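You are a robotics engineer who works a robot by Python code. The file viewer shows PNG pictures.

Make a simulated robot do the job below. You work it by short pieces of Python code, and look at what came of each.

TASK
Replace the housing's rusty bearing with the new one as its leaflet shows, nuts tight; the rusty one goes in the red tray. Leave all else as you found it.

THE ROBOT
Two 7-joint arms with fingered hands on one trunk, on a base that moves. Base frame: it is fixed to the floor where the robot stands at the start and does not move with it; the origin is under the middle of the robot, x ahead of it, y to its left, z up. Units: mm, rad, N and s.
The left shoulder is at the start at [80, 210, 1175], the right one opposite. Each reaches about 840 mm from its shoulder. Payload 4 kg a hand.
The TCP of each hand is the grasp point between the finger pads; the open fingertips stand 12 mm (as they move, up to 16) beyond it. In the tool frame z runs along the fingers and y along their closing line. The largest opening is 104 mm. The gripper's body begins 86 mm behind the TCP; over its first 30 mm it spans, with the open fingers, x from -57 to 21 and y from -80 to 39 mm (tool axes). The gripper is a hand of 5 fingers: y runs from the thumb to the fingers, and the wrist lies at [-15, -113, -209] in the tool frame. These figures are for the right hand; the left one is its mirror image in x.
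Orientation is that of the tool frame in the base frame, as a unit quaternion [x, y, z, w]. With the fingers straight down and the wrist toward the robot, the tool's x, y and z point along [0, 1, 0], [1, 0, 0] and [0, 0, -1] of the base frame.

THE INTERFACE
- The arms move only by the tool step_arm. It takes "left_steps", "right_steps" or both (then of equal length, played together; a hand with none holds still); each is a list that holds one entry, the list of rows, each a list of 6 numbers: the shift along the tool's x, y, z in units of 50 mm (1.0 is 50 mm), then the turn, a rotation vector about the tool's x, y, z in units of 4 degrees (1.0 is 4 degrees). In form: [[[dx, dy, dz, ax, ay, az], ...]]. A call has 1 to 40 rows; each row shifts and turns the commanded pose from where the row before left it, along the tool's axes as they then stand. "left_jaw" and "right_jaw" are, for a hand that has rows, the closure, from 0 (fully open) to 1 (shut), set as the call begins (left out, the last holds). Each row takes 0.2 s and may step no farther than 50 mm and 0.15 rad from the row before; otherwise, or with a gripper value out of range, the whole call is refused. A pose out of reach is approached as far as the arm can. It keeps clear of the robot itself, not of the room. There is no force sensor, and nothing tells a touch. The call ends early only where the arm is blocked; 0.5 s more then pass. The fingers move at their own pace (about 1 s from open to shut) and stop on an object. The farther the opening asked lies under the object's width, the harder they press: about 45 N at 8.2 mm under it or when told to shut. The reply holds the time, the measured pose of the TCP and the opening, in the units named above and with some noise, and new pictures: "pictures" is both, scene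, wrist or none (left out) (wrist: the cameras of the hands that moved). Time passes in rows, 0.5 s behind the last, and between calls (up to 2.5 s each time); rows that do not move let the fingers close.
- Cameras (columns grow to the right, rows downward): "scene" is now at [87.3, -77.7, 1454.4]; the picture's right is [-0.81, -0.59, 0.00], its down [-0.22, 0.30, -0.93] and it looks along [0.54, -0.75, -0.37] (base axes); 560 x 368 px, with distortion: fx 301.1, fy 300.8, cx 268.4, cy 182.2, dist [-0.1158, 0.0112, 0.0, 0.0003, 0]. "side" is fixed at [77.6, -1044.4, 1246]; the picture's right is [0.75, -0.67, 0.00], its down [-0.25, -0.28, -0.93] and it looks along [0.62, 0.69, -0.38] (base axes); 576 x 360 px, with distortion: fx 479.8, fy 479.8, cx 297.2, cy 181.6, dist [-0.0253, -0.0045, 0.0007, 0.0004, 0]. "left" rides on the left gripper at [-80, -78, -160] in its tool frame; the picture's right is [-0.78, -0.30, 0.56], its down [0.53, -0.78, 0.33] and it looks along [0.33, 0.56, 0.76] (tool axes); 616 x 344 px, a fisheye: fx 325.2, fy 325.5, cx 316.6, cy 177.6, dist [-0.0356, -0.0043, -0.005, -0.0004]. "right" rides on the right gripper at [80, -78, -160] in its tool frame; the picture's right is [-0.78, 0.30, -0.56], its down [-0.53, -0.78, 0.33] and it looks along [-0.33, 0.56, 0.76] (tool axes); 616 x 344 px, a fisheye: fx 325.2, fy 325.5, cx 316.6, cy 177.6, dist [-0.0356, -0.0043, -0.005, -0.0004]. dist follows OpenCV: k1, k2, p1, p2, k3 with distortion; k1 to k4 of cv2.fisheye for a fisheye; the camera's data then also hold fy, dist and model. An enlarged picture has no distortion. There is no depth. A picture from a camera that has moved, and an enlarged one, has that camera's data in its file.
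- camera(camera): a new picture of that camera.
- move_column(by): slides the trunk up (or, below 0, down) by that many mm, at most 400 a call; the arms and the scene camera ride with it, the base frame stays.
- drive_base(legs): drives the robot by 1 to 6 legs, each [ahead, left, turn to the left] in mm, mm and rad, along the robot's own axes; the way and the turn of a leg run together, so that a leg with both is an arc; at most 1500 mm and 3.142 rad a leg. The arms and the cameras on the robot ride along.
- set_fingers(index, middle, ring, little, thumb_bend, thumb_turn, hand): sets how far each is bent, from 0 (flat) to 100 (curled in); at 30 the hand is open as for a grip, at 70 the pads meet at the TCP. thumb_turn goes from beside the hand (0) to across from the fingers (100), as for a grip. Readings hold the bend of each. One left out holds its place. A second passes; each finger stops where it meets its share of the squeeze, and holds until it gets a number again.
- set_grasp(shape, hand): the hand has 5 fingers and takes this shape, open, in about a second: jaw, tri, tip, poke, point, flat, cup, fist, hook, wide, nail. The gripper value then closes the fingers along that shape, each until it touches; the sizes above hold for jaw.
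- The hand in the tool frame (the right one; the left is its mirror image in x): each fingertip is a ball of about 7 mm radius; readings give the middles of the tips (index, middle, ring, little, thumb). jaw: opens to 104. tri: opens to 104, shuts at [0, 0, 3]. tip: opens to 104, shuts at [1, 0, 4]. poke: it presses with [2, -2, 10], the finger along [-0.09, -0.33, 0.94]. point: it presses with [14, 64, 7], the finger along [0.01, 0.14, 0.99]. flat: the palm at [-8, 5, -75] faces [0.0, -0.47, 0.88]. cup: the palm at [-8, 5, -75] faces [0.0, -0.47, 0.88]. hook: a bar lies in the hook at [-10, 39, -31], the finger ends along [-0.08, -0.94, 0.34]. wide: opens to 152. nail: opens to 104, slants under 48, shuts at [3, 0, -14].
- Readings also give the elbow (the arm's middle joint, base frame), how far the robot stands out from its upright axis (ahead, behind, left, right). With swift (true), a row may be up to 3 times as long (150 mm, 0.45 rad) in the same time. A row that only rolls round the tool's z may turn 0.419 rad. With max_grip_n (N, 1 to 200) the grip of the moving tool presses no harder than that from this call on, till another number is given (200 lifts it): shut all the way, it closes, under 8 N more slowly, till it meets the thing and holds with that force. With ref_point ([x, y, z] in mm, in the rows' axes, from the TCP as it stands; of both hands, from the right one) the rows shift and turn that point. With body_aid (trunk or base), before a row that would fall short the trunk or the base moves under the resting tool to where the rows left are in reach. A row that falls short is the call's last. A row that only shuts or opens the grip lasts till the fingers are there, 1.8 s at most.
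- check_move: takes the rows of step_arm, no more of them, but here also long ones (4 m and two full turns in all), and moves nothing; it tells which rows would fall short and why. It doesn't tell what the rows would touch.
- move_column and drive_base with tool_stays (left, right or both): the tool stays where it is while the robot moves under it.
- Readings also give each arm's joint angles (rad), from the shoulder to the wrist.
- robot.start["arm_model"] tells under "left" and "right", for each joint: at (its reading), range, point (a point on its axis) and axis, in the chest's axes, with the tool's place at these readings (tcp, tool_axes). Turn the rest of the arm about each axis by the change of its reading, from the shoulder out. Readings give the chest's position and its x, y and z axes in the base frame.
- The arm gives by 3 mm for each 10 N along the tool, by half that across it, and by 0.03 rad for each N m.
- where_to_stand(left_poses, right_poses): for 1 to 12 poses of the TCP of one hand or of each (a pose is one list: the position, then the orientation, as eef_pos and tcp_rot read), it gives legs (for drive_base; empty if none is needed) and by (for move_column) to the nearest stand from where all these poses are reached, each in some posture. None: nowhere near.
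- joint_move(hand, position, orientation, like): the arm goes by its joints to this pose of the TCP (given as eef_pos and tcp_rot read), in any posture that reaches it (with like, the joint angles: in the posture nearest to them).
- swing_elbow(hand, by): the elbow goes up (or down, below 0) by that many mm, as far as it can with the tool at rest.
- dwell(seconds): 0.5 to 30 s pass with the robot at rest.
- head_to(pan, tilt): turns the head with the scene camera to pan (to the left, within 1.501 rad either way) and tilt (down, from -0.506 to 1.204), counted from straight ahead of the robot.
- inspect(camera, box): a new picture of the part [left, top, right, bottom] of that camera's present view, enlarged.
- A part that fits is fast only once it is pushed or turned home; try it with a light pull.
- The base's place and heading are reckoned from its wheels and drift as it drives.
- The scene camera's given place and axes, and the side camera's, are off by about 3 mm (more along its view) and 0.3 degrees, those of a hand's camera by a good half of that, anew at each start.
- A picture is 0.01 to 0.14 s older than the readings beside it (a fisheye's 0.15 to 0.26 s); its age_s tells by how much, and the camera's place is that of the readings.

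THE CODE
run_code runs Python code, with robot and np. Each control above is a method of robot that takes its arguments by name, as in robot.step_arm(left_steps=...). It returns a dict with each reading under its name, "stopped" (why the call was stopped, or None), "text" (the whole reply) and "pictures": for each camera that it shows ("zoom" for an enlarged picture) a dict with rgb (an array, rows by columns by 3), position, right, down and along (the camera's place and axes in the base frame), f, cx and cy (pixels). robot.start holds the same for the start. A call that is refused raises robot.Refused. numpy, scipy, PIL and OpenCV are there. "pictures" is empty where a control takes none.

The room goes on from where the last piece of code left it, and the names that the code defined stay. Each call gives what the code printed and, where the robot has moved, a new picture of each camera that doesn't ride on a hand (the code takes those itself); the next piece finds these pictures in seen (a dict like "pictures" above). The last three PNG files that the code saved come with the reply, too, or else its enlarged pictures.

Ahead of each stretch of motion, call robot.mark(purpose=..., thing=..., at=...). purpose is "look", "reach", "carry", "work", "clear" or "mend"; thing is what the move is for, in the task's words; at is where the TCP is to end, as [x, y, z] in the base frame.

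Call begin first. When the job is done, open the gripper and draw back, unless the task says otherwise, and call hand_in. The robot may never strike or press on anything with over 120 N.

Request:
begin()

```text
The code runs in /workdir/runs/start0.
clock: 0.0
left_eef_pos: [507.7, -6.7, 1062.0]
left_tcp_rot: [0.707, 0.707, 0.0, -0.001]
left_grip_width: 103.7
left_shape: jaw
left_bend: [30.0, 30.0, 30.0, 30.0, 30.0, 97.0]
left_fingertips: [[-6.2, 58.1, 3.0], [11.2, 59.1, 3.8], [27.6, 60.1, -0.5], [43.2, 57.3, -18.7], [-0.3, -59.1, 2.2]]
left_joint angles: [-0.668, 1.019, 0.133, 1.634, -0.492, -2.014, 0.208]
left_elbow: [271.1, 56.2, 999.0]
right_eef_pos: [328.2, -493.2, 1042.1]
right_tcp_rot: [0.707, 0.707, 0.0, -0.001]
right_grip_width: 103.8
right_shape: jaw
right_bend: [30.0, 30.0, 30.0, 30.0, 30.0, 97.0]
right_fingertips: [[5.5, 59.0, 2.8], [-11.2, 59.8, 3.7], [-27.3, 58.6, 0.4], [-43.0, 56.4, -19.1], [-0.2, -59.2, 2.6]]
right_joint angles: [1.511, 0.958, -0.443, 1.829, 1.122, -2.012, -0.302]
right_elbow: [89.1, -446.9, 988.4]
trunk travel left (down, up): [-550.0, 290.0]
robot x, y, heading: [-2.8, -2.7, -0.001]
stands out: [583.0, 270.0, 299.0, 557.0]
chest position: [1.1, -1.6, 1173.9]
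chest axes: [[1.0, 0.0, -0.002], [0.0, 1.0, 0.0018], [0.002, -0.0018, 1.0]]
head pan, tilt: [-0.944, 0.38]
at 0 s; pictures: scene, side
```

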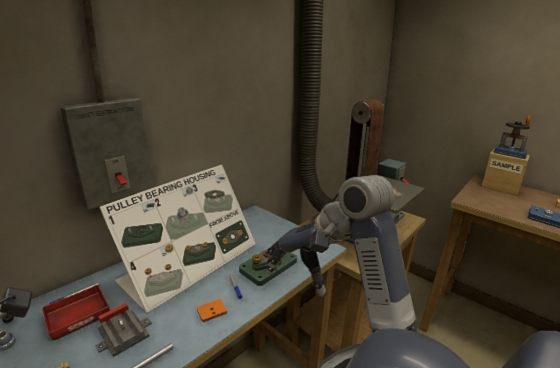

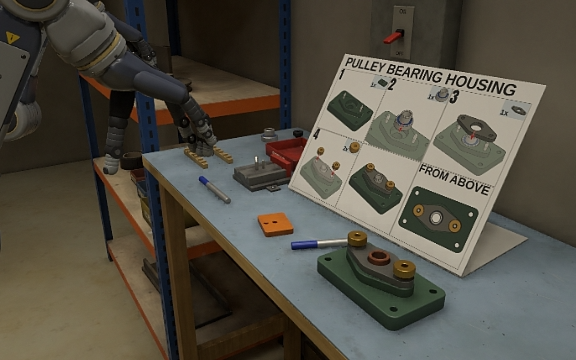

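```python
from PIL import Image
import cv2
print(robot.start.keys())
print(robot.start['text'] if 'text' in robot.start else '')
def save(p,name,scale=1):
    im=Image.fromarray(p['rgb'])
    if scale!=1: im=im.resize((int(im.width*scale),int(im.height*scale)),Image.LANCZOS)
    im.save(name)
r=robot.inspect(camera='side',box=[280,40,560,280])
z=r['pictures']['zoom']; print({k:(v if k!='rgb' else v.shape) for k,v in z.items()})
save(z,'a.png')
r=robot.inspect(camera='side',box=[300,210,460,340]); save(r['pictures']['zoom'],'b.png')
r=robot.inspect(camera='side',box=[160,110,320,250]); save(r['pictures']['zoom'],'c.png')
```

```text
dict_keys(['stopped', 'text', 'clock', 'left_eef_pos', 'left_tcp_rot', 'left_grip_width', 'left_shape', 'left_bend', 'left_fingertips', 'left_joint angles', 'left_elbow', 'right_eef_pos', 'right_tcp_rot', 'right_grip_width', 'right_shape', 'right_bend', 'right_fingertips', 'right_joint angles', 'right_elbow', 'trunk travel left (down, up)', 'robot x, y, heading', 'stands out', 'chest position', 'chest axes', 'head pan, tilt', 'pictures', 'arm_model'])
clock: 0.0
left_eef_pos: [507.7, -6.7, 1062.0]
left_tcp_rot: [0.707, 0.707, 0.0, -0.001]
left_grip_width: 103.7
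left_shape: jaw
left_bend: [30.0, 30.0, 30.0, 30.0, 30.0, 97.0]
left_fingertips: [[-6.2, 58.1, 3.0], [11.2, 59.1, 3.8], [27.6, 60.1, -0.5], [43.2, 57.3, -18.7], [-0.3, -59.1, 2.2]]
left_joint angles: [-0.668, 1.019, 0.133, 1.634, -0.492, -2.014, 0.208]
left_elbow: [271.1, 56.2, 999.0]
right_eef_pos: [328.2, -493.2, 1042.1]
right_tcp_rot: [0.707, 0.707, 0.0, -0.001]
right_grip_width: 103.8
right_shape: jaw
right_bend: [30.0, 30.0, 30.0, 30.0, 30.0, 97.0]
right_fingertips: [[5.5, 59.0, 2.8], [-11.2, 59.8, 3.7], [-27.3, 58.6, 0.4], [-43.0, 56.4, -19.1], [-0.2, -59.2, 2.6]]
right_joint angles: [1.511, 0.958, -0.443, 1.829, 1.122, -2.012, -0.302]
right_elbow: [89.1, -446.9, 988.4]
trunk travel left (down, up): [-550.0, 290.0]
robot x, y, heading: [-2.8, -2.7, -0.001]
stands out: [583.0, 270.0, 299.0, 557.0]
chest position: [1.1, -1.6, 1173.9]
chest axes: [[1.0, 0.0, -0.002], [0.0, 1.0, 0.0018], [0.002, -0.0018, 1.0]]
head pan, tilt: [-0.944, 0.38]
{'position': array([   77.6, -1044.4,  1246. ]), 'right': array([ 0.7457, -0.6663,  0.    ]), 'down': array([-0.2507, -0.2806, -0.9265]), 'along': array([ 0.6173,  0.6909, -0.3763]), 'f': 709.6, 'cx': 127.6, 'cy': 211.7, 'age_s': 0.022, 'rgb': (358, 576, 3)}
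at 0 s; pictures: a.png, b.png, c.png
```

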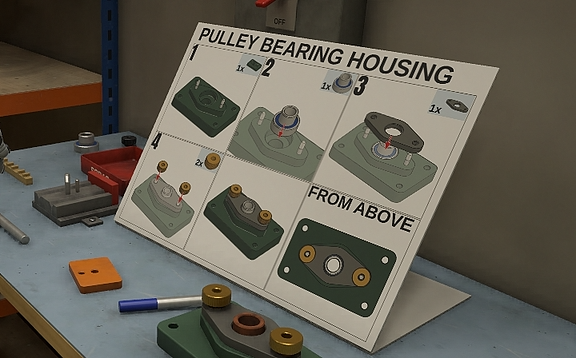

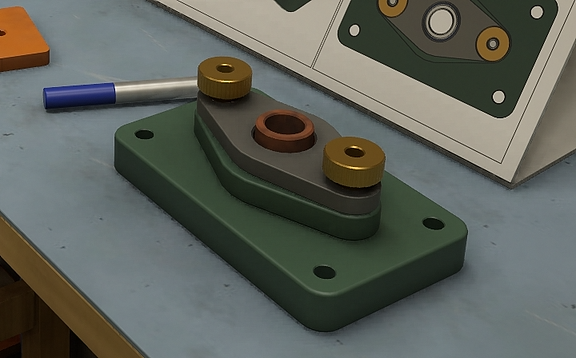

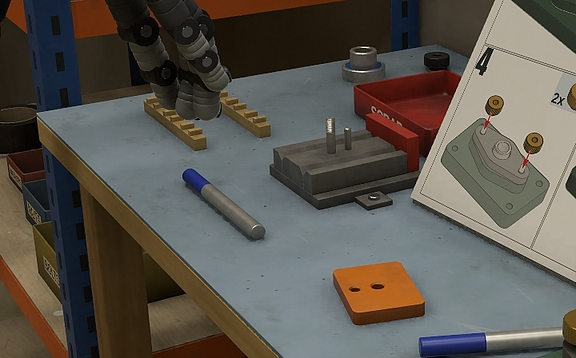

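```python
r=robot.inspect(camera='side',box=[355,75,450,165]); save(r['pictures']['zoom'],'a.png',1.6)
r=robot.inspect(camera='side',box=[420,80,530,180]); save(r['pictures']['zoom'],'b.png',1.6)
r=robot.inspect(camera='side',box=[235,115,315,175]); save(r['pictures']['zoom'],'c.png',1.6)
print(robot.start['arm_model'])
print({k:{a:b for a,b in v.items() if a!='rgb'} for k,v in robot.start['pictures'].items()})
```

```text
{'left': {'at': [-0.66898, 1.0184, 0.13299, 1.63293, -0.49218, -2.01341, 0.20717], 'range': [[-1.8675, 1.8675], [-1.15192, 2.16421], [-2.56563, 2.56563], [0.03491, 2.56563], [-2.86234, 2.86234], [-2.00713, 2.00713], [-3.00197, 3.00197]], 'point': [[77.5, 212.2, 69.9], [77.7, 212.1, -0.1], [137.9, 164.5, -47.1], [268.6, 57.8, -173.7], [297.4, 51.0, -80.3], [388.4, 13.5, 98.4], [430.7, 13.4, 42.6]], 'axis': [[-0.002, 0.0018, 1.0], [-0.6201, -0.7845, 0.0002], [-0.6689, 0.5288, 0.5224], [-0.5603, -0.8205, 0.1132], [-0.4459, 0.1837, -0.876], [-0.164, -0.9789, -0.1218], [-0.6042, 0.0021, 0.7969]], 'slides': [False, False, False, False, False, False, False], 'tcp': [502.5, -2.0, -110.4], 'tool_axes': [[0.0001, 1.0, -0.0026], [1.0, -0.0001, 0.0029], [0.0029, -0.0026, -1.0]]}, 'right': {'at': [1.51163, 0.95801, -0.44296, 1.8298, 1.12207, -2.01289, -0.30159], 'range': [[-1.8675, 1.8675], [-1.15192, 2.16421], [-2.56563, 2.56563], [0.03491, 2.56563], [-2.86234, 2.86234], [-2.00713, 2.00713], [-3.00197, 3.00197]], 'point': [[77.5, -207.8, 70.6], [77.7, -207.9, 0.6], [82.1, -281.5, -51.0], [83.3, -443.3, -186.3], [121.2, -450.6, -96.1], [208.8, -504.9, 79.9], [251.1, -505.1, 24.2]], 'axis': [[0.002, -0.0018, -1.0], [-0.9983, -0.059, -0.0019], [0.0494, -0.8176, -0.5736], [-0.8881, -0.2988, 0.3494], [0.4292, -0.2663, 0.8631], [-0.2367, -0.9553, -0.1771], [0.6042, -0.002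, -0.7968]], 'slides': [False, False, False, False, False, False, False], 'tcp': [322.9, -490.4, -129.0], 'tool_axes': [[0.0001, 1.0, -0.0025], [1.0, -0.0001, 0.003], [0.003, -0.0025, -1.0]]}}
{'scene': {'position': array([  87.3,  -77.7, 1454.4]), 'right': array([-8.098e-01, -5.868e-01,  6.000e-04]), 'down': array([-0.2201,  0.3028, -0.9273]), 'along': array([ 0.5439, -0.751 , -0.3744]), 'f': 301.1, 'cx': 268.4, 'cy': 182.2, 'fy': 300.8, 'dist': array([-0.1158,  0.0112,  0.    ,  0.0003,  0.    ]), 'model': 'radial', 'age_s': 0.033}, 'right': {'position': array([ 250.4, -414.6, 1203.5]), 'right': array([ 0.2966, -0.7763,  0.5561]), 'down': array([-0.7774, -0.5345, -0.3317]), 'along': array([ 0.5548, -0.334 , -0.7621]), 'f': 325.2, 'cx': 316.6, 'cy': 177.6, 'fy': 325.5, 'dist': array([-0.0356, -0.0043, -0.005 , -0.0004]), 'model': 'fisheye', 'age_s': 0.221}, 'left': {'position': array([ 430.2,  -87.3, 1222.9]), 'right': array([-0.2955, -0.7754, -0.5581]), 'down': array([-0.7774,  0.5347, -0.3314]), 'along': array([ 0.5553,  0.3359, -0.7608]), 'f': 325.2, 'cx': 316.6, 'cy': 177.6, 'fy': 325.5, 'dist': array([-0.0356, -0.0043, -0.005 , -0.0004]), 'model': 'fisheye', 'age_s': 0.153}, 'side': {'position': array([   77.6, -1044.4,  1246. ]), 'right': array([ 0.7457, -0.6663,  0.    ]), 'down': array([-0.2507, -0.2806, -0.9265]), 'along': array([ 0.6173,  0.6909, -0.3763]), 'f': 479.8, 'cx': 297.2, 'cy': 181.6, 'fy': 479.8, 'dist': array([-0.0253, -0.0045,  0.0007,  0.0004,  0.    ]), 'model': 'radial', 'age_s': 0.022}}
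at 0 s; pictures: a.png, b.png, c.png
```

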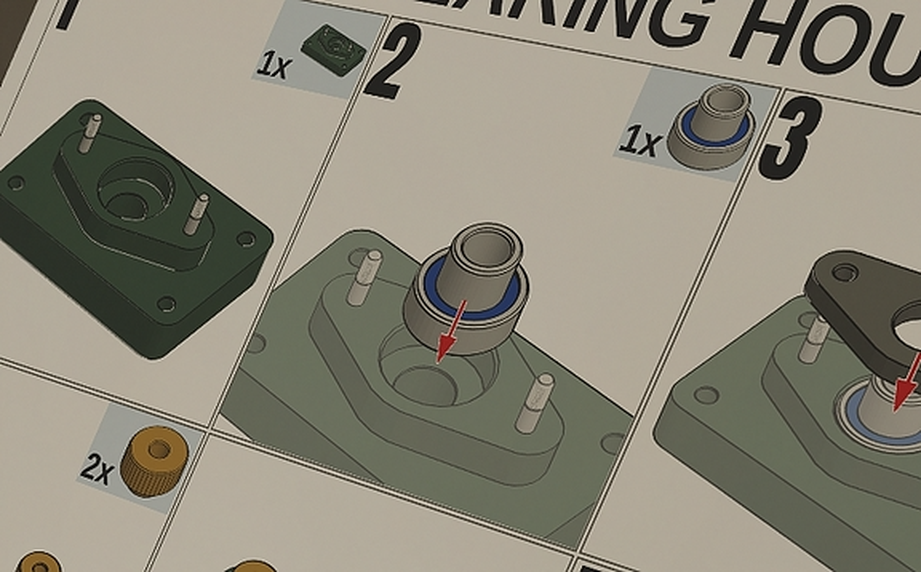

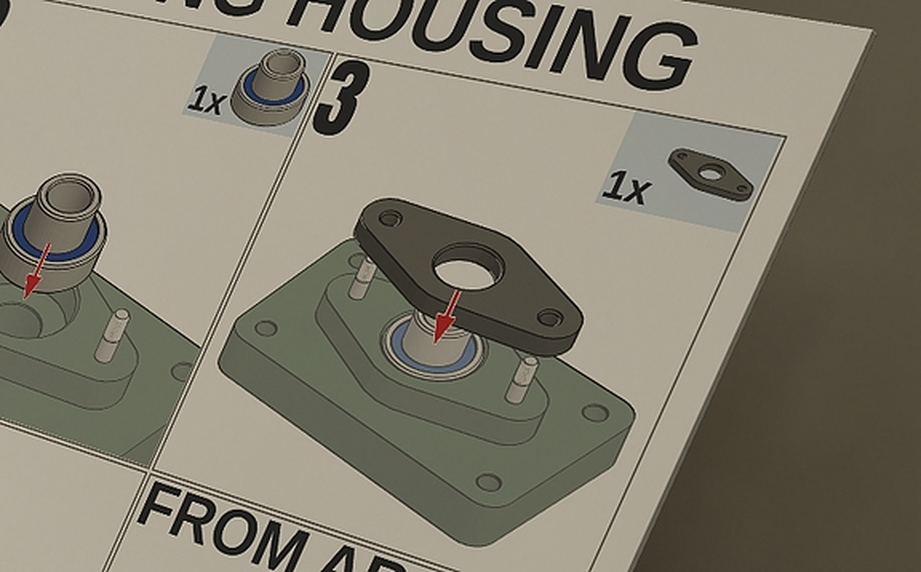

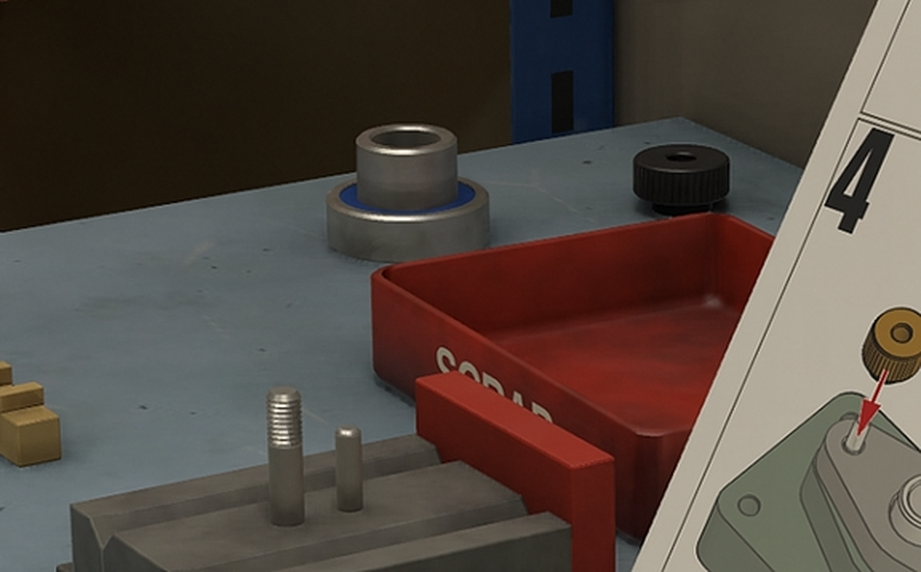

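```python
L=robot.camera(camera='left')['pictures']['left']; R_=robot.camera(camera='right')['pictures']['right']
save(L,'a.png',1.6); save(R_,'b.png',1.6)
S=robot.camera(camera='scene')['pictures']['scene']; save(S,'c.png',2)
```

```text
at 0 s; pictures: a.png, b.png, c.png
```

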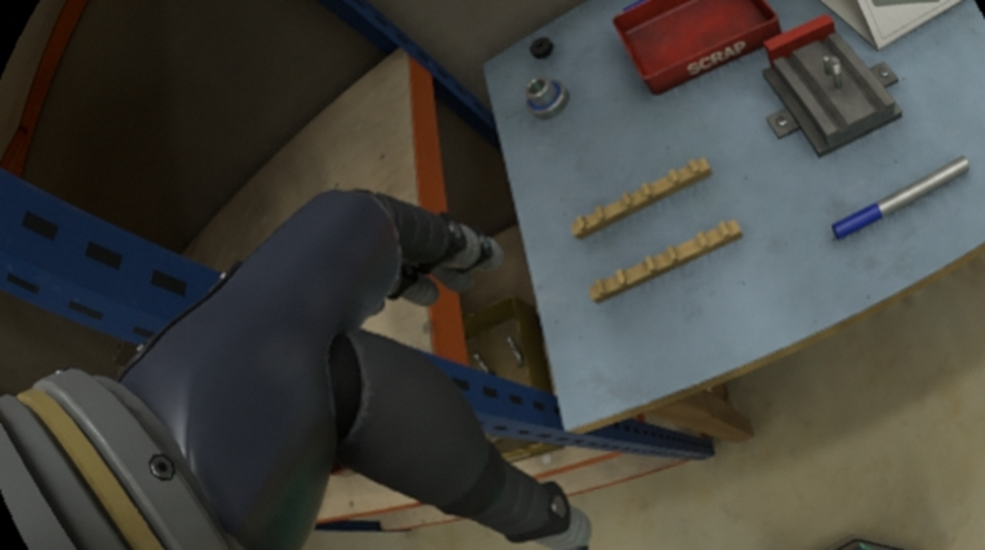

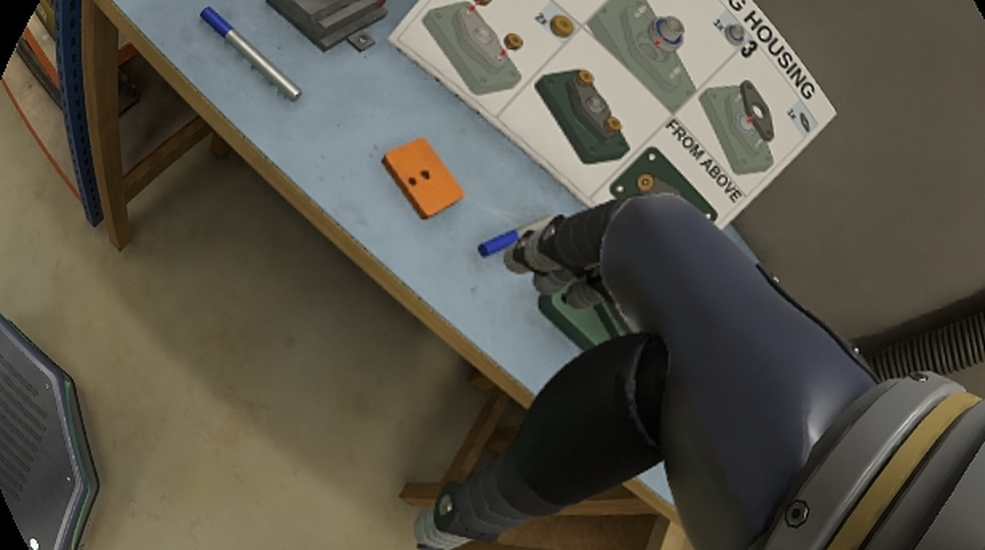

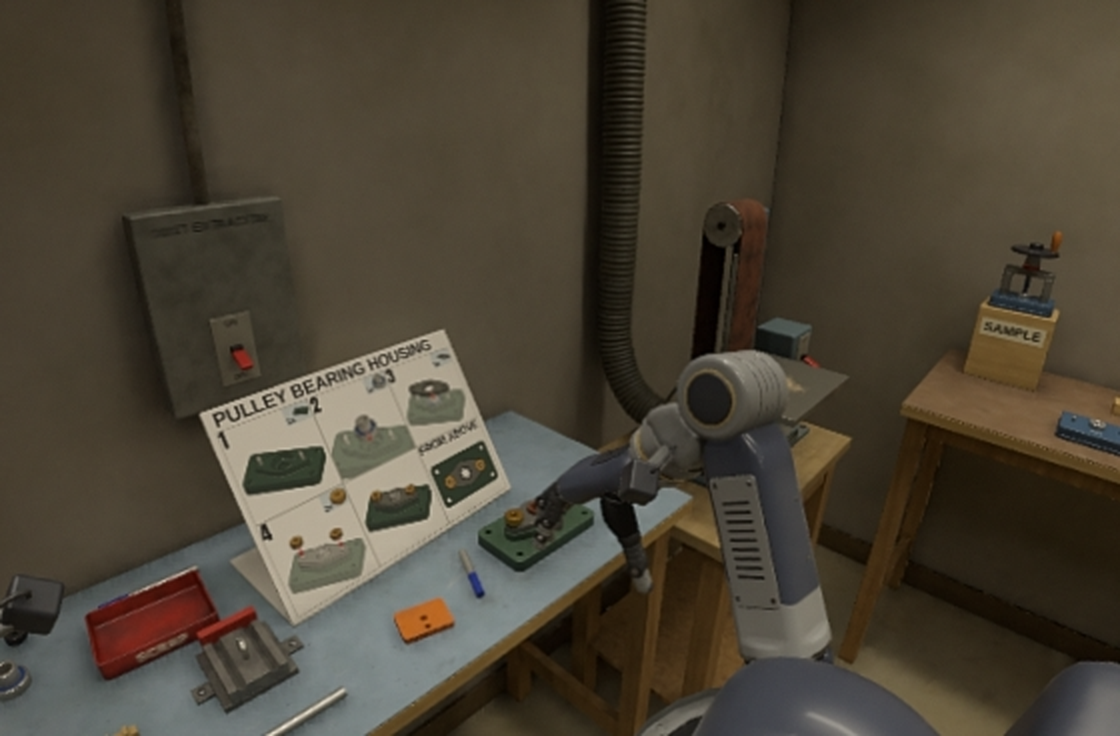

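```python
from scipy.spatial.transform import Rotation as Rot
from scipy.optimize import least_squares
np.set_printoptions(precision=2,suppress=True,linewidth=150)
def camR(p): 
    M=np.array([p['right'],p['down'],p['along']],float).T
    U,_,V=np.linalg.svd(M); return U@V
def Kof(p): return np.array([[p['f'],0,p['cx']],[0,p.get('fy',p['f']),p['cy']],[0,0,1.]])
def ray(p,u,v):
    pt=np.array([[[u,v]]],float)
    if 'dist' in p and p.get('model')=='fisheye':
        x=cv2.fisheye.undistortPoints(pt,Kof(p),np.array(p['dist'],float))[0,0]
    elif 'dist' in p:
        x=cv2.undistortPointsIter(pt,Kof(p),np.array(p['dist'],float),None,None,(3,100,1e-9))[0,0]
    else: x=np.array([(u-p['cx'])/p['f'],(v-p['cy'])/p.get('fy',p['f'])])
    d=camR(p)@np.array([x[0],x[1],1]); return np.array(p['position'],float),d/np.linalg.norm(d)
def proj(p,P):
    P=np.atleast_2d(np.array(P,float)); X=(P-np.array(p['position']))@camR(p)
    if 'dist' in p and p.get('model')=='fisheye':
        uv=cv2.fisheye.projectPoints(X[None],np.zeros(3),np.zeros(3),Kof(p),np.array(p['dist'],float))[0].reshape(-1,2)
    else:
        uv=cv2.projectPoints(X,np.zeros(3),np.zeros(3),Kof(p),np.array(p.get('dist',np.zeros(5)),float))[0].reshape(-1,2)
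    return uv
def onz(p,u,v,z):
    o,d=ray(p,u,v); return o+d*(z-o[2])/d[2]
def tri(*obs):
    A=np.zeros((3,3));b=np.zeros(3);rs=[]
    for p,u,v in obs:
        o,d=ray(p,u,v); M=np.eye(3)-np.outer(d,d); A+=M;b+=M@o; rs.append((o,M))
    P=np.linalg.solve(A,b); return P,[round(float(np.linalg.norm(M@(P-o))),1) for o,M in rs]
def zoom(cam,box): return robot.inspect(camera=cam,box=[int(b) for b in box])['pictures']['zoom']
zs1=zoom('scene',[225,235,315,295]); save(zs1,'a.png',1.5)
zd1=zoom('side',[310,225,450,335]); save(zd1,'b.png',1.5)
zs2=zoom('scene',[0,270,150,368]); save(zs2,'c.png',1.5)
print(zs1['rgb'].shape,zd1['rgb'].shape)
```

```text
(369, 560, 3) (358, 576, 3)
at 0 s; pictures: a.png, b.png, c.png
```

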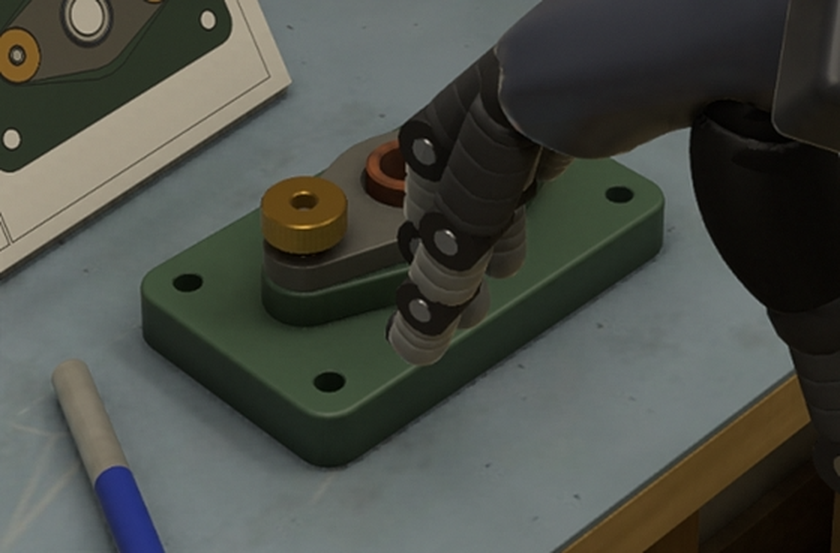

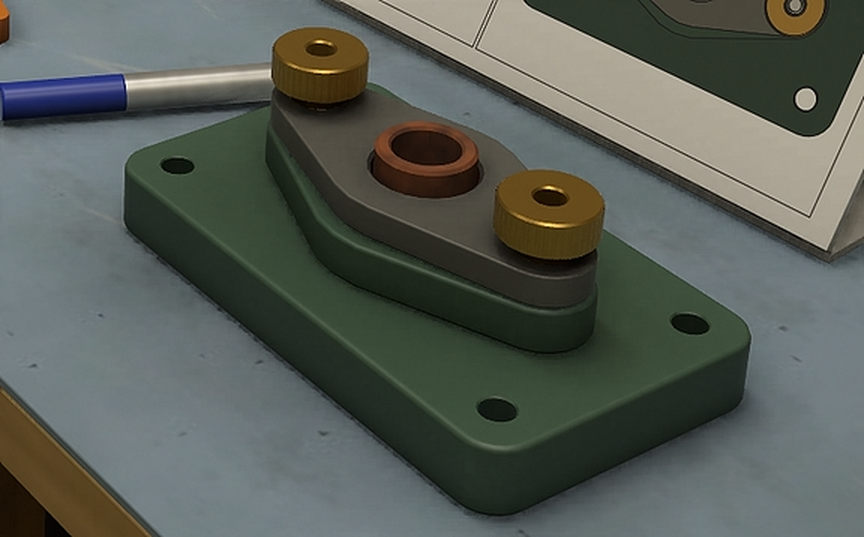

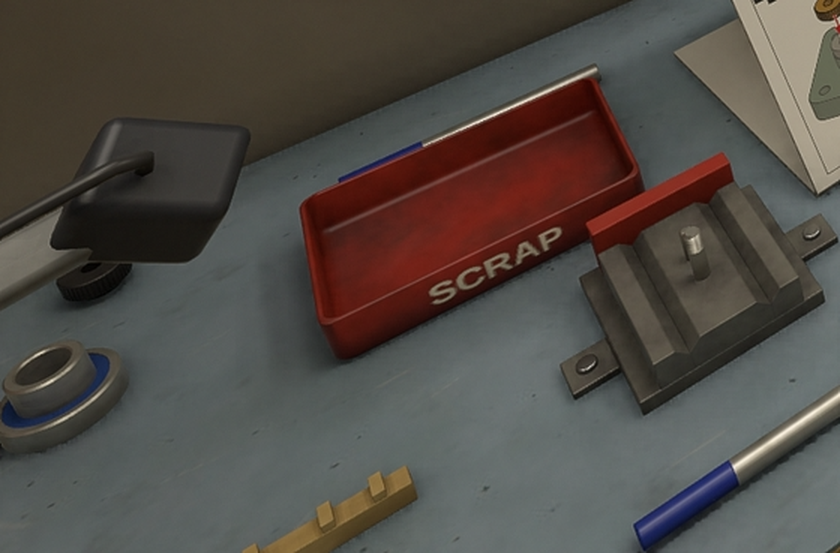

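```python
def Z(p,u,v,s=1.5): return (p,(u+.5)/s-.5,(v+.5)/s-.5)
print('nutL top',tri(Z(zs1,304,201),Z(zd1,320,48)))
print('hole near-left',tri(Z(zs1,329,382),Z(zd1,177,165)))
print('hole near-right',tri(Z(zs1,619,194),Z(zd1,497,409)))
zd2=zoom('side',[235,115,315,175])
print('new bearing top',tri(Z(zs2,43,366),Z(zd2,406,137,1.6)))
```

```text
nutL top (array([ 543.54, -651.68,  919.96]), [0.7, 0.7])
hole near-left (array([ 512.94, -624.35,  880.16]), [0.4, 0.4])
hole near-right (array([ 489.05, -761.67,  881.4 ]), [0.7, 0.7])
new bearing top (array([857.72, -56.63, 887.8 ]), [0.9, 0.9])
at 0 s; pictures: 014_zoom.png
```

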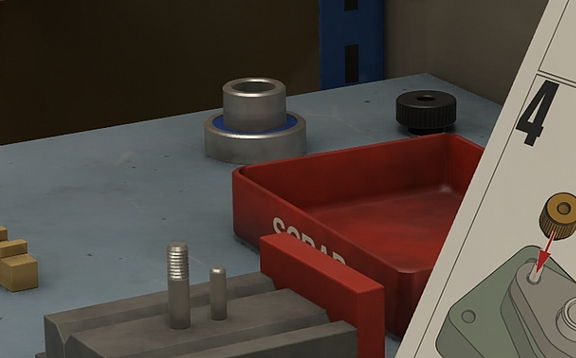

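```python
def oz(p,u,v,z,s=1.5): return onz(p,(u+.5)/s-.5,(v+.5)/s-.5,z)
for n,(u,v,z) in dict(hNL=(177,165,880.8),hNR=(497,409,880.8),hFR=(690,323,880.8),nutL=(320,48,920),nutR=(549,195,920),brg912=(426,147,912),brg915=(426,147,915)).items():
    print(n,oz(zd1,u,v,z))
for n,(u,v,z) in dict(hFL=(188,282,880.8),hNL=(329,382,880.8),hNR=(619,194,880.8),nutL=(304,201,920)).items():
    print('scene',n,oz(zs1,u,v,z))
# nut dia
print('nutR dia',np.linalg.norm(oz(zd1,494,200,918)-oz(zd1,605,200,918)),'nutL',np.linalg.norm(oz(zd1,272,50,918)-oz(zd1,369,50,918)))
print('brg dia',np.linalg.norm(oz(zd1,374,149,913)-oz(zd1,479,149,913)))
# table height by table features
zs3=zoom('scene',[130,270,290,368]); save(zs3,'a.png',1.5)
zd3=zoom('side',[190,160,340,260]); save(zd3,'b.png',1.5)
zd4=zoom('side',[335,220,425,300]); save(zd4,'c.png',2)
```

```text
hNL [ 511.59 -625.33  880.8 ]
hNR [ 488.64 -761.48  880.8 ]
hFR [ 556.58 -772.85  880.8 ]
nutL [ 542.29 -652.23  920.  ]
nutR [ 526.62 -745.28  920.  ]
brg912 [ 532.55 -700.29  912.  ]
brg915 [ 528.46 -703.38  915.  ]
scene hFL [ 581.9  -636.09  880.8 ]
scene hNL [ 512.94 -624.05  880.8 ]
scene hNR [ 490.33 -763.08  880.8 ]
scene nutL [ 544.4 -652.3  920. ]
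nutR dia 28.946512622925216 nutL 28.437759929308523
brg dia 28.884347493911118
at 0 s; pictures: a.png, b.png, c.png
```

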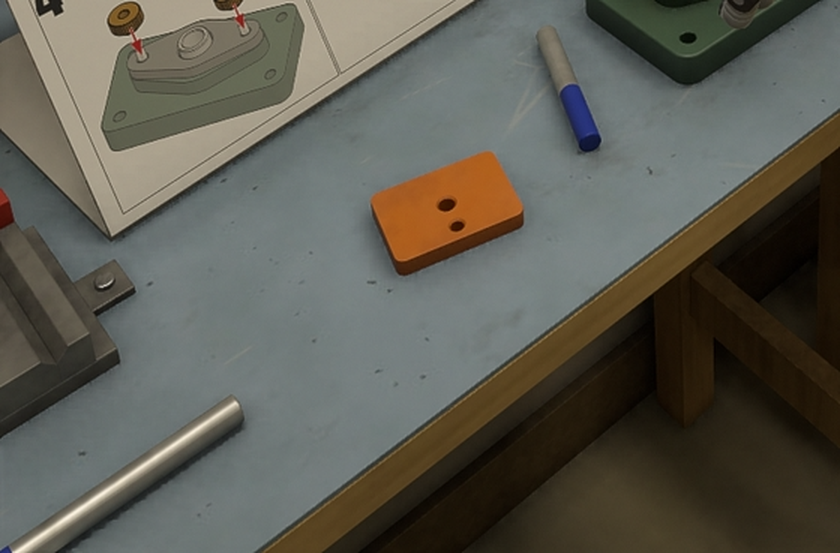

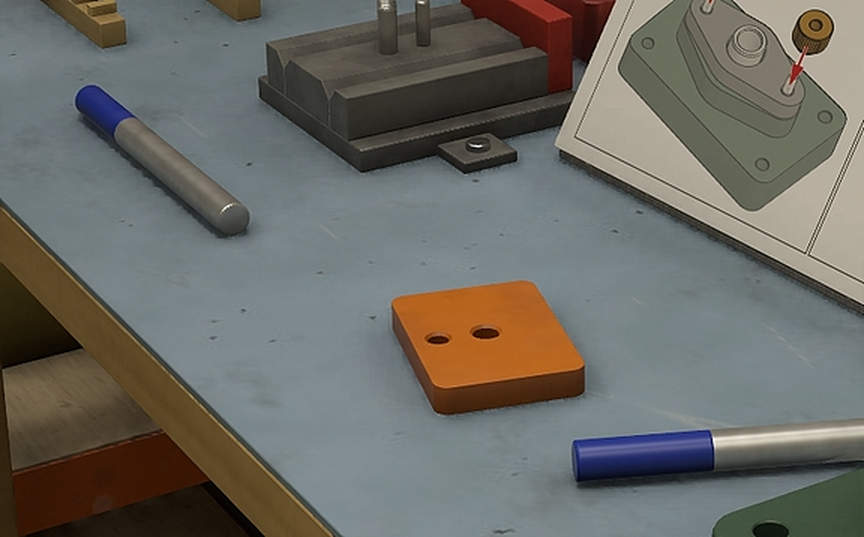

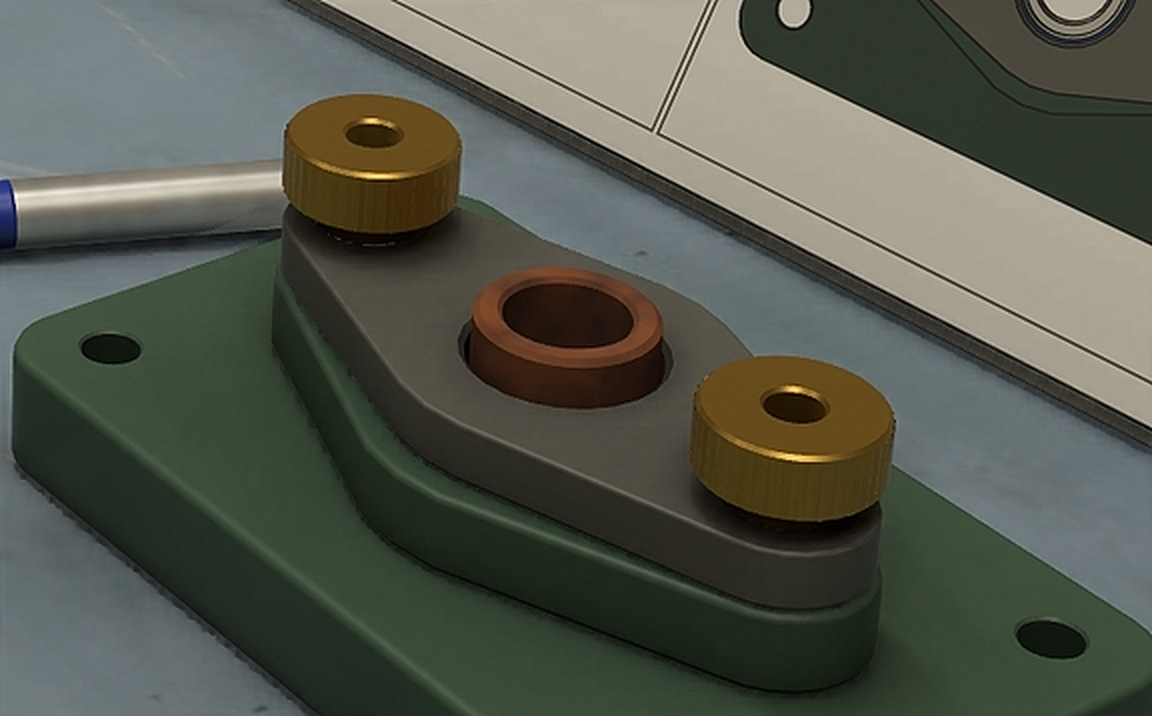

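```python
print(tri(Z(zs3,371,283),Z(zd3,473,251)))
for a in [(378,371),(395,384),(423,377),(426,340),(371,283),(389,291),(254,187),(262,176)]:
    P=oz(zs3,*a,860); print(a,P,(proj(zd3,P)[0]+.5)*1.5-.5)
print('orange big hole',tri(Z(zs3,446,204),Z(zd3,485,331)))
print('leaflet corner',tri(Z(zs3,110,237),Z(zd3,557,148)))
print('jig corner bottom',tri(Z(zs3,119,363),Z(zd3,362,171)))
```

```text
(array([ 563.12, -417.27,  862.18]), [16.0, 16.0])
(378, 371) [ 504.61 -378.33  860.  ] [233.98 304.81]
(395, 384) [ 493.18 -378.31  860.  ] [205.45 314.89]
(423, 377) [ 485.54 -388.31  860.  ] [202.9 331.9]
(426, 340) [ 499.04 -402.84  860.  ] [262.   334.44]
(371, 283) [ 545.02 -409.65  860.  ] [385.91 300.13]
(389, 291) [ 534.27 -411.61  860.  ] [363.87 311.5 ]
(254, 187) [ 642.7 -415.   860. ] [611.   225.22]
(262, 176) [ 645.63 -422.39  860.  ] [630.79 229.33]
orange big hole (array([ 546.  , -461.6 ,  867.58]), [0.0, 0.0])
leaflet corner (array([ 672.88, -350.22,  861.47]), [0.0, 0.0])
jig corner bottom (array([ 607.42, -311.96,  857.83]), [0.6, 0.6])
at 0 s; pictures: none, as the robot has not moved
```

```python
for a,b in [((378,371),(243,309)),((395,384),(213,320)),((423,377),(211,338)),((426,340),(273,340)),((254,187),(621,231))]:
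    print(tri(Z(zs3,*a),Z(zd3,*b)))
D=robot.camera(camera='side')['pictures']['side']
def ortho(p,z,xr,yr,res=1.0):
    xs=np.arange(xr[1],xr[0],-res); ys=np.arange(yr[1],yr[0],-res)
    X,Y=np.meshgrid(xs,ys,indexing='ij')
    P=np.stack([X.ravel(),Y.ravel(),np.full(X.size,z)],1)
    uv=proj(p,P).reshape(len(xs),len(ys),2).astype(np.float32)
    im=cv2.remap(p['rgb'],uv[...,0],uv[...,1],cv2.INTER_CUBIC)
    return im
def grid(im,xr,yr,res,step=100):
    im=im.copy()
    for x in np.arange(np.ceil(xr[0]/step)*step,xr[1],step):
        r=int(round((xr[1]-x)/res)); cv2.line(im,(0,r),(im.shape[1],r),(255,255,0),1); cv2.putText(im,str(int(x)),(2,r-2),0,.4,(255,255,255))
    for y in np.arange(np.ceil(yr[0]/step)*step,yr[1],step):
        c=int(round((yr[1]-y)/res)); cv2.line(im,(c,0),(c,im.shape[0]),(255,255,0),1); cv2.putText(im,str(int(y)),(c+2,12),0,.4,(255,255,255))
    return im
xr=(300,1000);yr=(-1050,150)
Image.fromarray(grid(ortho(S,858,xr,yr),xr,yr,1)).save('a.png')
Image.fromarray(grid(ortho(D,858,xr,yr),xr,yr,1)).save('b.png')
Image.fromarray(grid(ortho(L,858,xr,yr),xr,yr,1)).save('c.png')
```

```text
(array([ 506.78, -379.68,  857.79]), [0.5, 0.5])
(array([ 495.01, -379.55,  857.75]), [0.2, 0.2])
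(array([ 487.46, -389.71,  857.48]), [0.2, 0.2])
(array([ 501.59, -404.59,  857.29]), [0.6, 0.6])
(array([ 645.74, -416.78,  857.15]), [0.3, 0.3])
at 0 s; pictures: a.png, b.png, c.png
```

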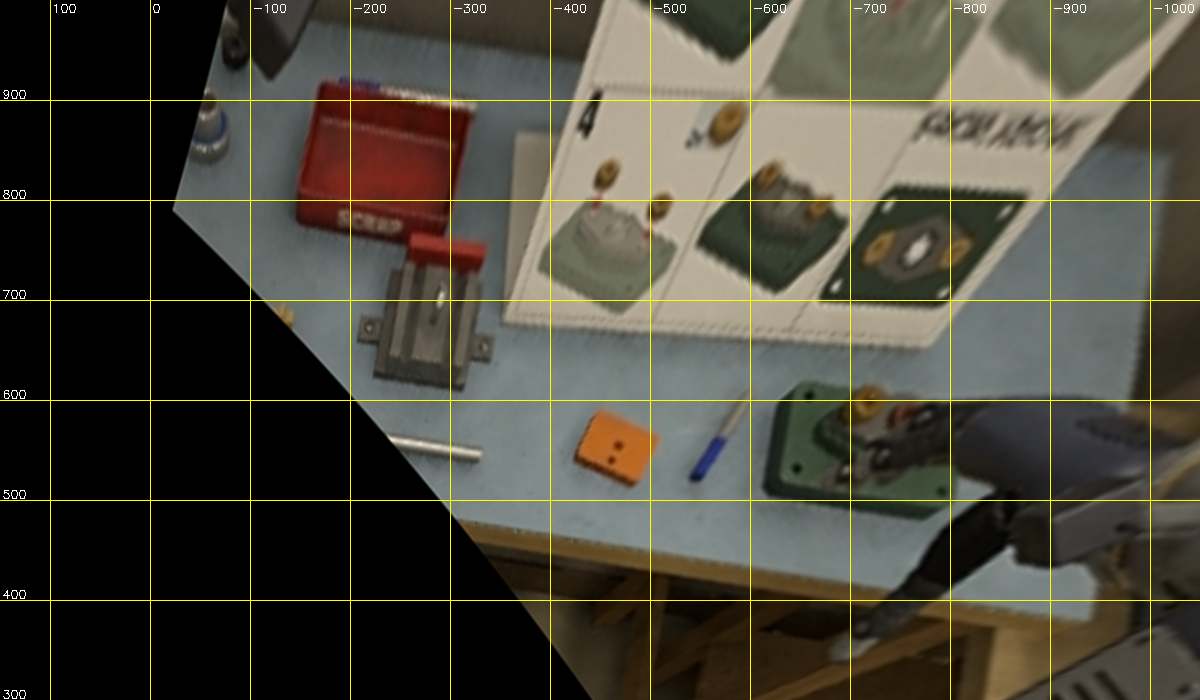

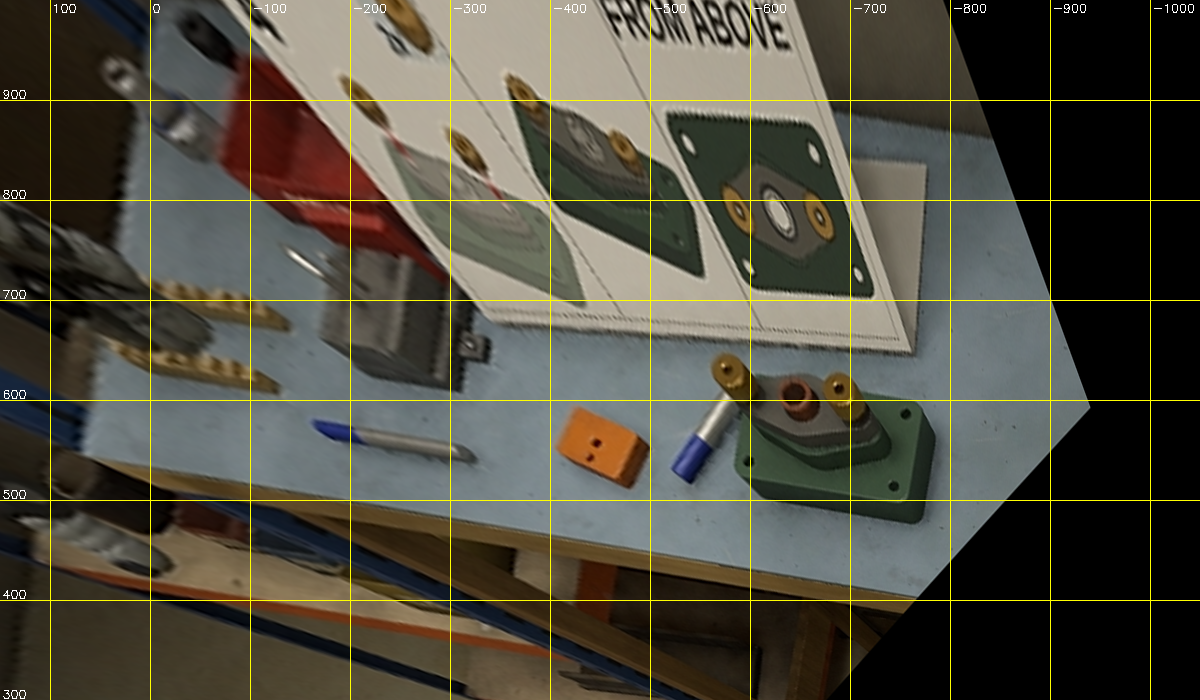

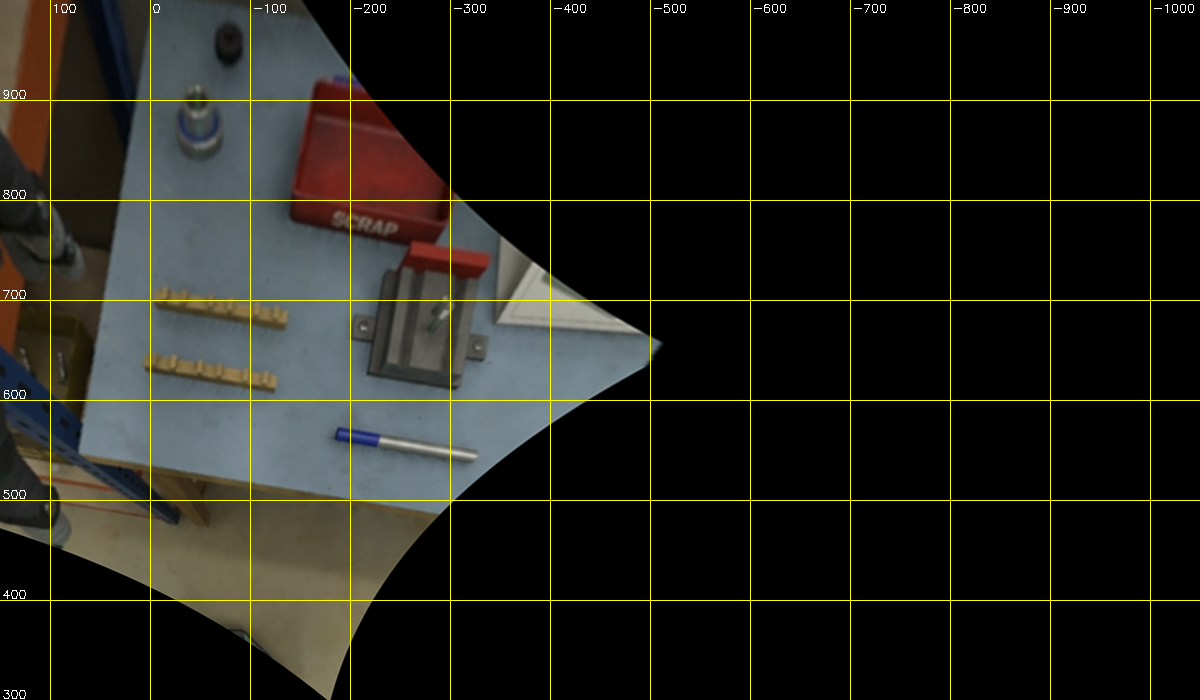

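```python
AM=robot.start['arm_model']
def rod(a,t):
    K=np.array([[0,-a[2],a[1]],[a[2],0,-a[0]],[-a[1],a[0],0]]); return np.eye(3)+np.sin(t)*K+(1-np.cos(t))*K@K
MM={}
for h in AM:
    m=AM[h]; ax=np.array(m['axis'],float); ax/=np.linalg.norm(ax,axis=1)[:,None]
    MM[h]=dict(at=np.array(m['at']),rng=np.array(m['range']),pt=np.array(m['point'],float),ax=ax,tcp=np.array(m['tcp'],float),R=np.array(m['tool_axes'],float).T)
def fk(h,q,full=False):
    m=MM[h]; R=np.eye(3); t=np.zeros(3); pts=[];axs=[]
    for i in range(7):
        pts.append(R@m['pt'][i]+t); axs.append(R@m['ax'][i])
        Ri=rod(m['ax'][i],q[i]-m['at'][i]); ti=m['pt'][i]-Ri@m['pt'][i]
        t=R@ti+t; R=R@Ri
    p=R@m['tcp']+t; Rt=R@m['R']
    return (p,Rt,np.array(pts),np.array(axs)) if full else (p,Rt)
def ik(h,p,R,q0,it=60,marg=0.03):
    m=MM[h]; q=np.array(q0,float); lo=m['rng'][:,0]+marg; hi=m['rng'][:,1]-marg
    for k in range(it):
        pp,RR,pts,axs=fk(h,q,True)
        e=np.r_[(p-pp)/300,Rot.from_matrix(R@RR.T).as_rotvec()]
        if np.linalg.norm(e)<1e-3: return q,True
        J=np.vstack([np.cross(axs,pp-pts).T/300,axs.T])
        w=np.ones(7)
        for _ in range(3):
            Jw=J*w; dq=w*(Jw.T@np.linalg.solve(Jw@Jw.T+1e-3*np.eye(6),e))
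            bad=((q+dq<lo)&(dq<0)|(q+dq>hi)&(dq>0))&(w>0.1)
            if not bad.any(): break
            w[bad]=0.05
        s=min(1,0.4/max(1e-9,np.abs(dq).max())); q=np.clip(q+s*dq,lo,hi)
    return q,False
R0=np.array([[0,1,0],[1,0,0],[0,0,-1.]]).T
def Rz(a): return rod(np.array([0,0,1.]),a)
def Rdown(yaw_deg): return Rz(np.radians(yaw_deg))@R0
def yawrange(h,P,stand,zc,y0=0):
    c=np.array([stand[0],stand[1],zc]); Rb=Rz(stand[2])
    pl=Rb.T@(np.array(P)-c)
    q,ok=ik(h,pl,Rb.T@Rdown(y0),MM[h]['at'] if h=='left' else [0.3,0.6,-0.3,1.5,0.5,-1.6,-0.2],200)
    if not ok: return None
    out=[]
    for sg in(-1,1):
        qq=q.copy(); y=y0
        while abs(y-y0)<240:
            q2,ok=ik(h,pl,Rb.T@Rdown(y+sg*10),qq)
            if not ok or np.abs(q2-qq).max()>0.7: break
            qq=q2;y+=sg*10
        out.append(y)
    return out
nutL=np.array([543.3,-652.1,920]); nutR=np.array([527.3,-745.4,920])
for st in [(160,-525,-0.16),(100,-500,-0.16),(50,-500,-0.16),(120,-450,-0.3),(0,-400,-0.3)]:
  for zc in (1174,1300,1400,1460):
    print(st,zc,yawrange('right',nutL,st,zc),yawrange('right',nutR,st,zc),yawrange('left',nutL,st,zc,-40),yawrange('left',[858,-57,885],st,zc,20))
```

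```text
(160, -525, -0.16) 1174 [-190, 230] [-220, 220] [-240, 140] [-20, 80]
(160, -525, -0.16) 1300 [-190, 230] [-70, 220] [-240, 130] [0, 70]
(160, -525, -0.16) 1400 [-180, 220] [-200, 210] [-200, 110] None
(160, -525, -0.16) 1460 [-160, 200] [-190, 200] [-160, 80] None
(100, -500, -0.16) 1174 [-180, 210] [-200, 200] [-190, 110] [10, 50]
(100, -500, -0.16) 1300 [-180, 210] [-200, 200] [-170, 100] None
(100, -500, -0.16) 1400 [-160, 190] [-180, 180] [-140, 70] None
(100, -500, -0.16) 1460 [-130, 140] [-160, 160] [-130, 50] None
(50, -500, -0.16) 1174 [-170, 190] [-190, 190] [-160, 90] None
(50, -500, -0.16) 1300 [-160, 180] [-180, 180] [-140, 70] None
(50, -500, -0.16) 1400 [-120, 120] [-150, 130] [-120, 50] None
(50, -500, -0.16) 1460 [-100, 100] [-120, 100] [-100, 30] None
(120, -450, -0.3) 1174 [-190, 200] [-210, 190] [-200, 110] [-30, 80]
(120, -450, -0.3) 1300 [-180, 200] [-200, 190] [-180, 90] [-10, 70]
(120, -450, -0.3) 1400 [-160, 180] [-180, 170] [-150, 60] None
(120, -450, -0.3) 1460 [-140, 130] [-160, 120] [-130, 40] None
(0, -400, -0.3) 1174 [-130, 100] [-140, 100] [-120, 40] None
(0, -400, -0.3) 1300 [-110, 90] [-120, 80] [-110, 30] None
(0, -400, -0.3) 1400 [-90, 70] [-100, 60] [-90, 10] None
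(0, -400, -0.3) 1460 [-70, 50] [-80, 40] [-70, -10] None
at 0 s; pictures: none, as the robot has not moved
```

```python
robot.mark(purpose='look',thing='the floor in front of the housing',at=[328,-493,1042])
r=robot.head_to(pan=-1.25,tilt=0.8)
S2=r['pictures']['scene']; save(S2,'a.png',2)
print(S2['position'])
print('leaflet top right',tri((S,444/2,330/2),(D,546,85)),'top left',tri((S,199/2,412/2),(D,345,55)))
```

```text
[  58.3  -79.  1417.6]
leaflet top right (array([ 789.72, -776.  , 1121.36]), [1.9, 1.9]) top left (array([ 822.1 , -359.63, 1119.7 ]), [2.6, 2.6])
at 1 s; pictures: scene, side, a.png
```

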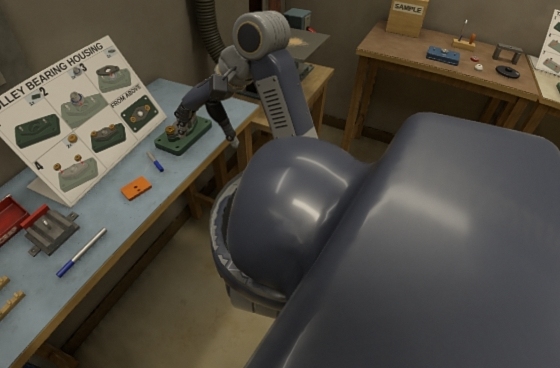

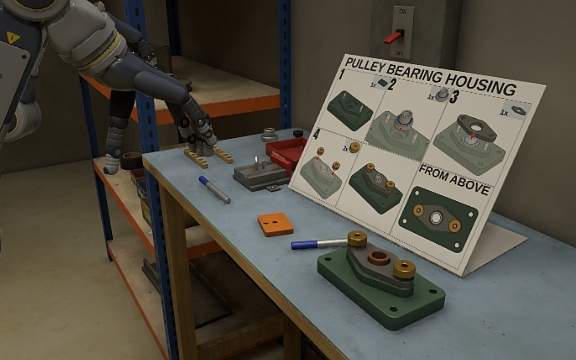

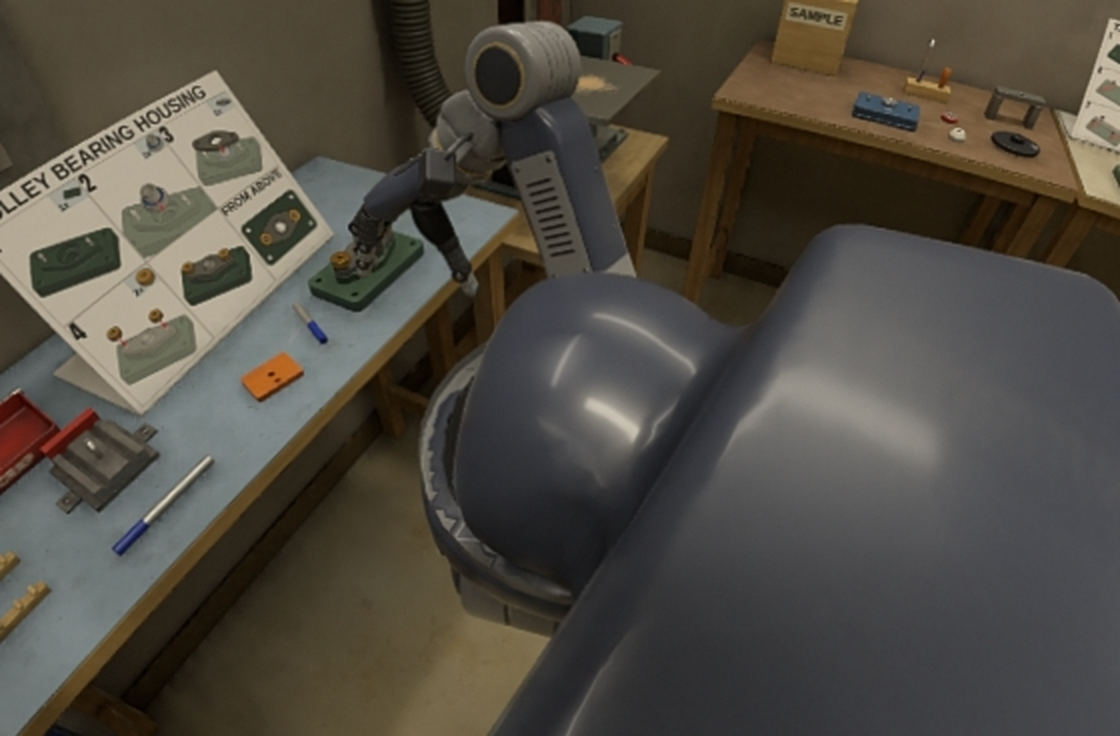

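```python
print('switch lever',tri((S,241/2,360/2),(D,387,41)))
print('sander table corner',tri((S,850/2,437/2),(S2,667/2,137/2)))
print('sander rest corner',tri((S,850/2,377/2),(S2,660/2,70/2)))
for z in (700,760,800): print(z,onz(S,850/2,437/2,z),onz(S2,667/2,137/2,z))
for z in (900,950,1000): print(z,onz(S,850/2,377/2,z))
print('bench corner',onz(S,692/2,492/2,857.5))
st=(140,-430,-0.16)
for zc in (1300,1340):
    print(zc,yawrange('right',nutL,st,zc),yawrange('right',nutR,st,zc),yawrange('left',[535,-699,905],st,zc,-50),yawrange('left',[858,-57,880],st,zc,20),yawrange('left',[820,-220,890],st,zc,0))
```

```text
switch lever (array([ 851.86, -442.55, 1154.54]), [5.4, 5.4])
sander table corner (array([  205.51, -1583.04,   737.33]), [0.6, 0.6])
sander rest corner (array([  201.23, -1230.28,  1024.99]), [1.0, 1.0])
700 [  211.3  -1662.36   700.  ] [  213.93 -1664.57   700.  ]
760 [  201.43 -1536.32   760.  ] [  200.92 -1532.     760.  ]
800 [  194.86 -1452.3    800.  ] [  192.24 -1443.62   800.  ]
900 [  233.66 -1568.43   900.  ]
950 [  220.46 -1433.98   950.  ]
1000 [  207.26 -1299.54  1000.  ]
bench corner [ 384.17 -951.11  857.5 ]
1300 [-200, 210] [-220, 200] [-140, 40] [-20, 70] [-70, 90]
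1340 [-200, 210] [-210, 190] [-130, 30] [-10, 50] [-60, 80]
at 1 s; pictures: none, as the robot has not moved
```

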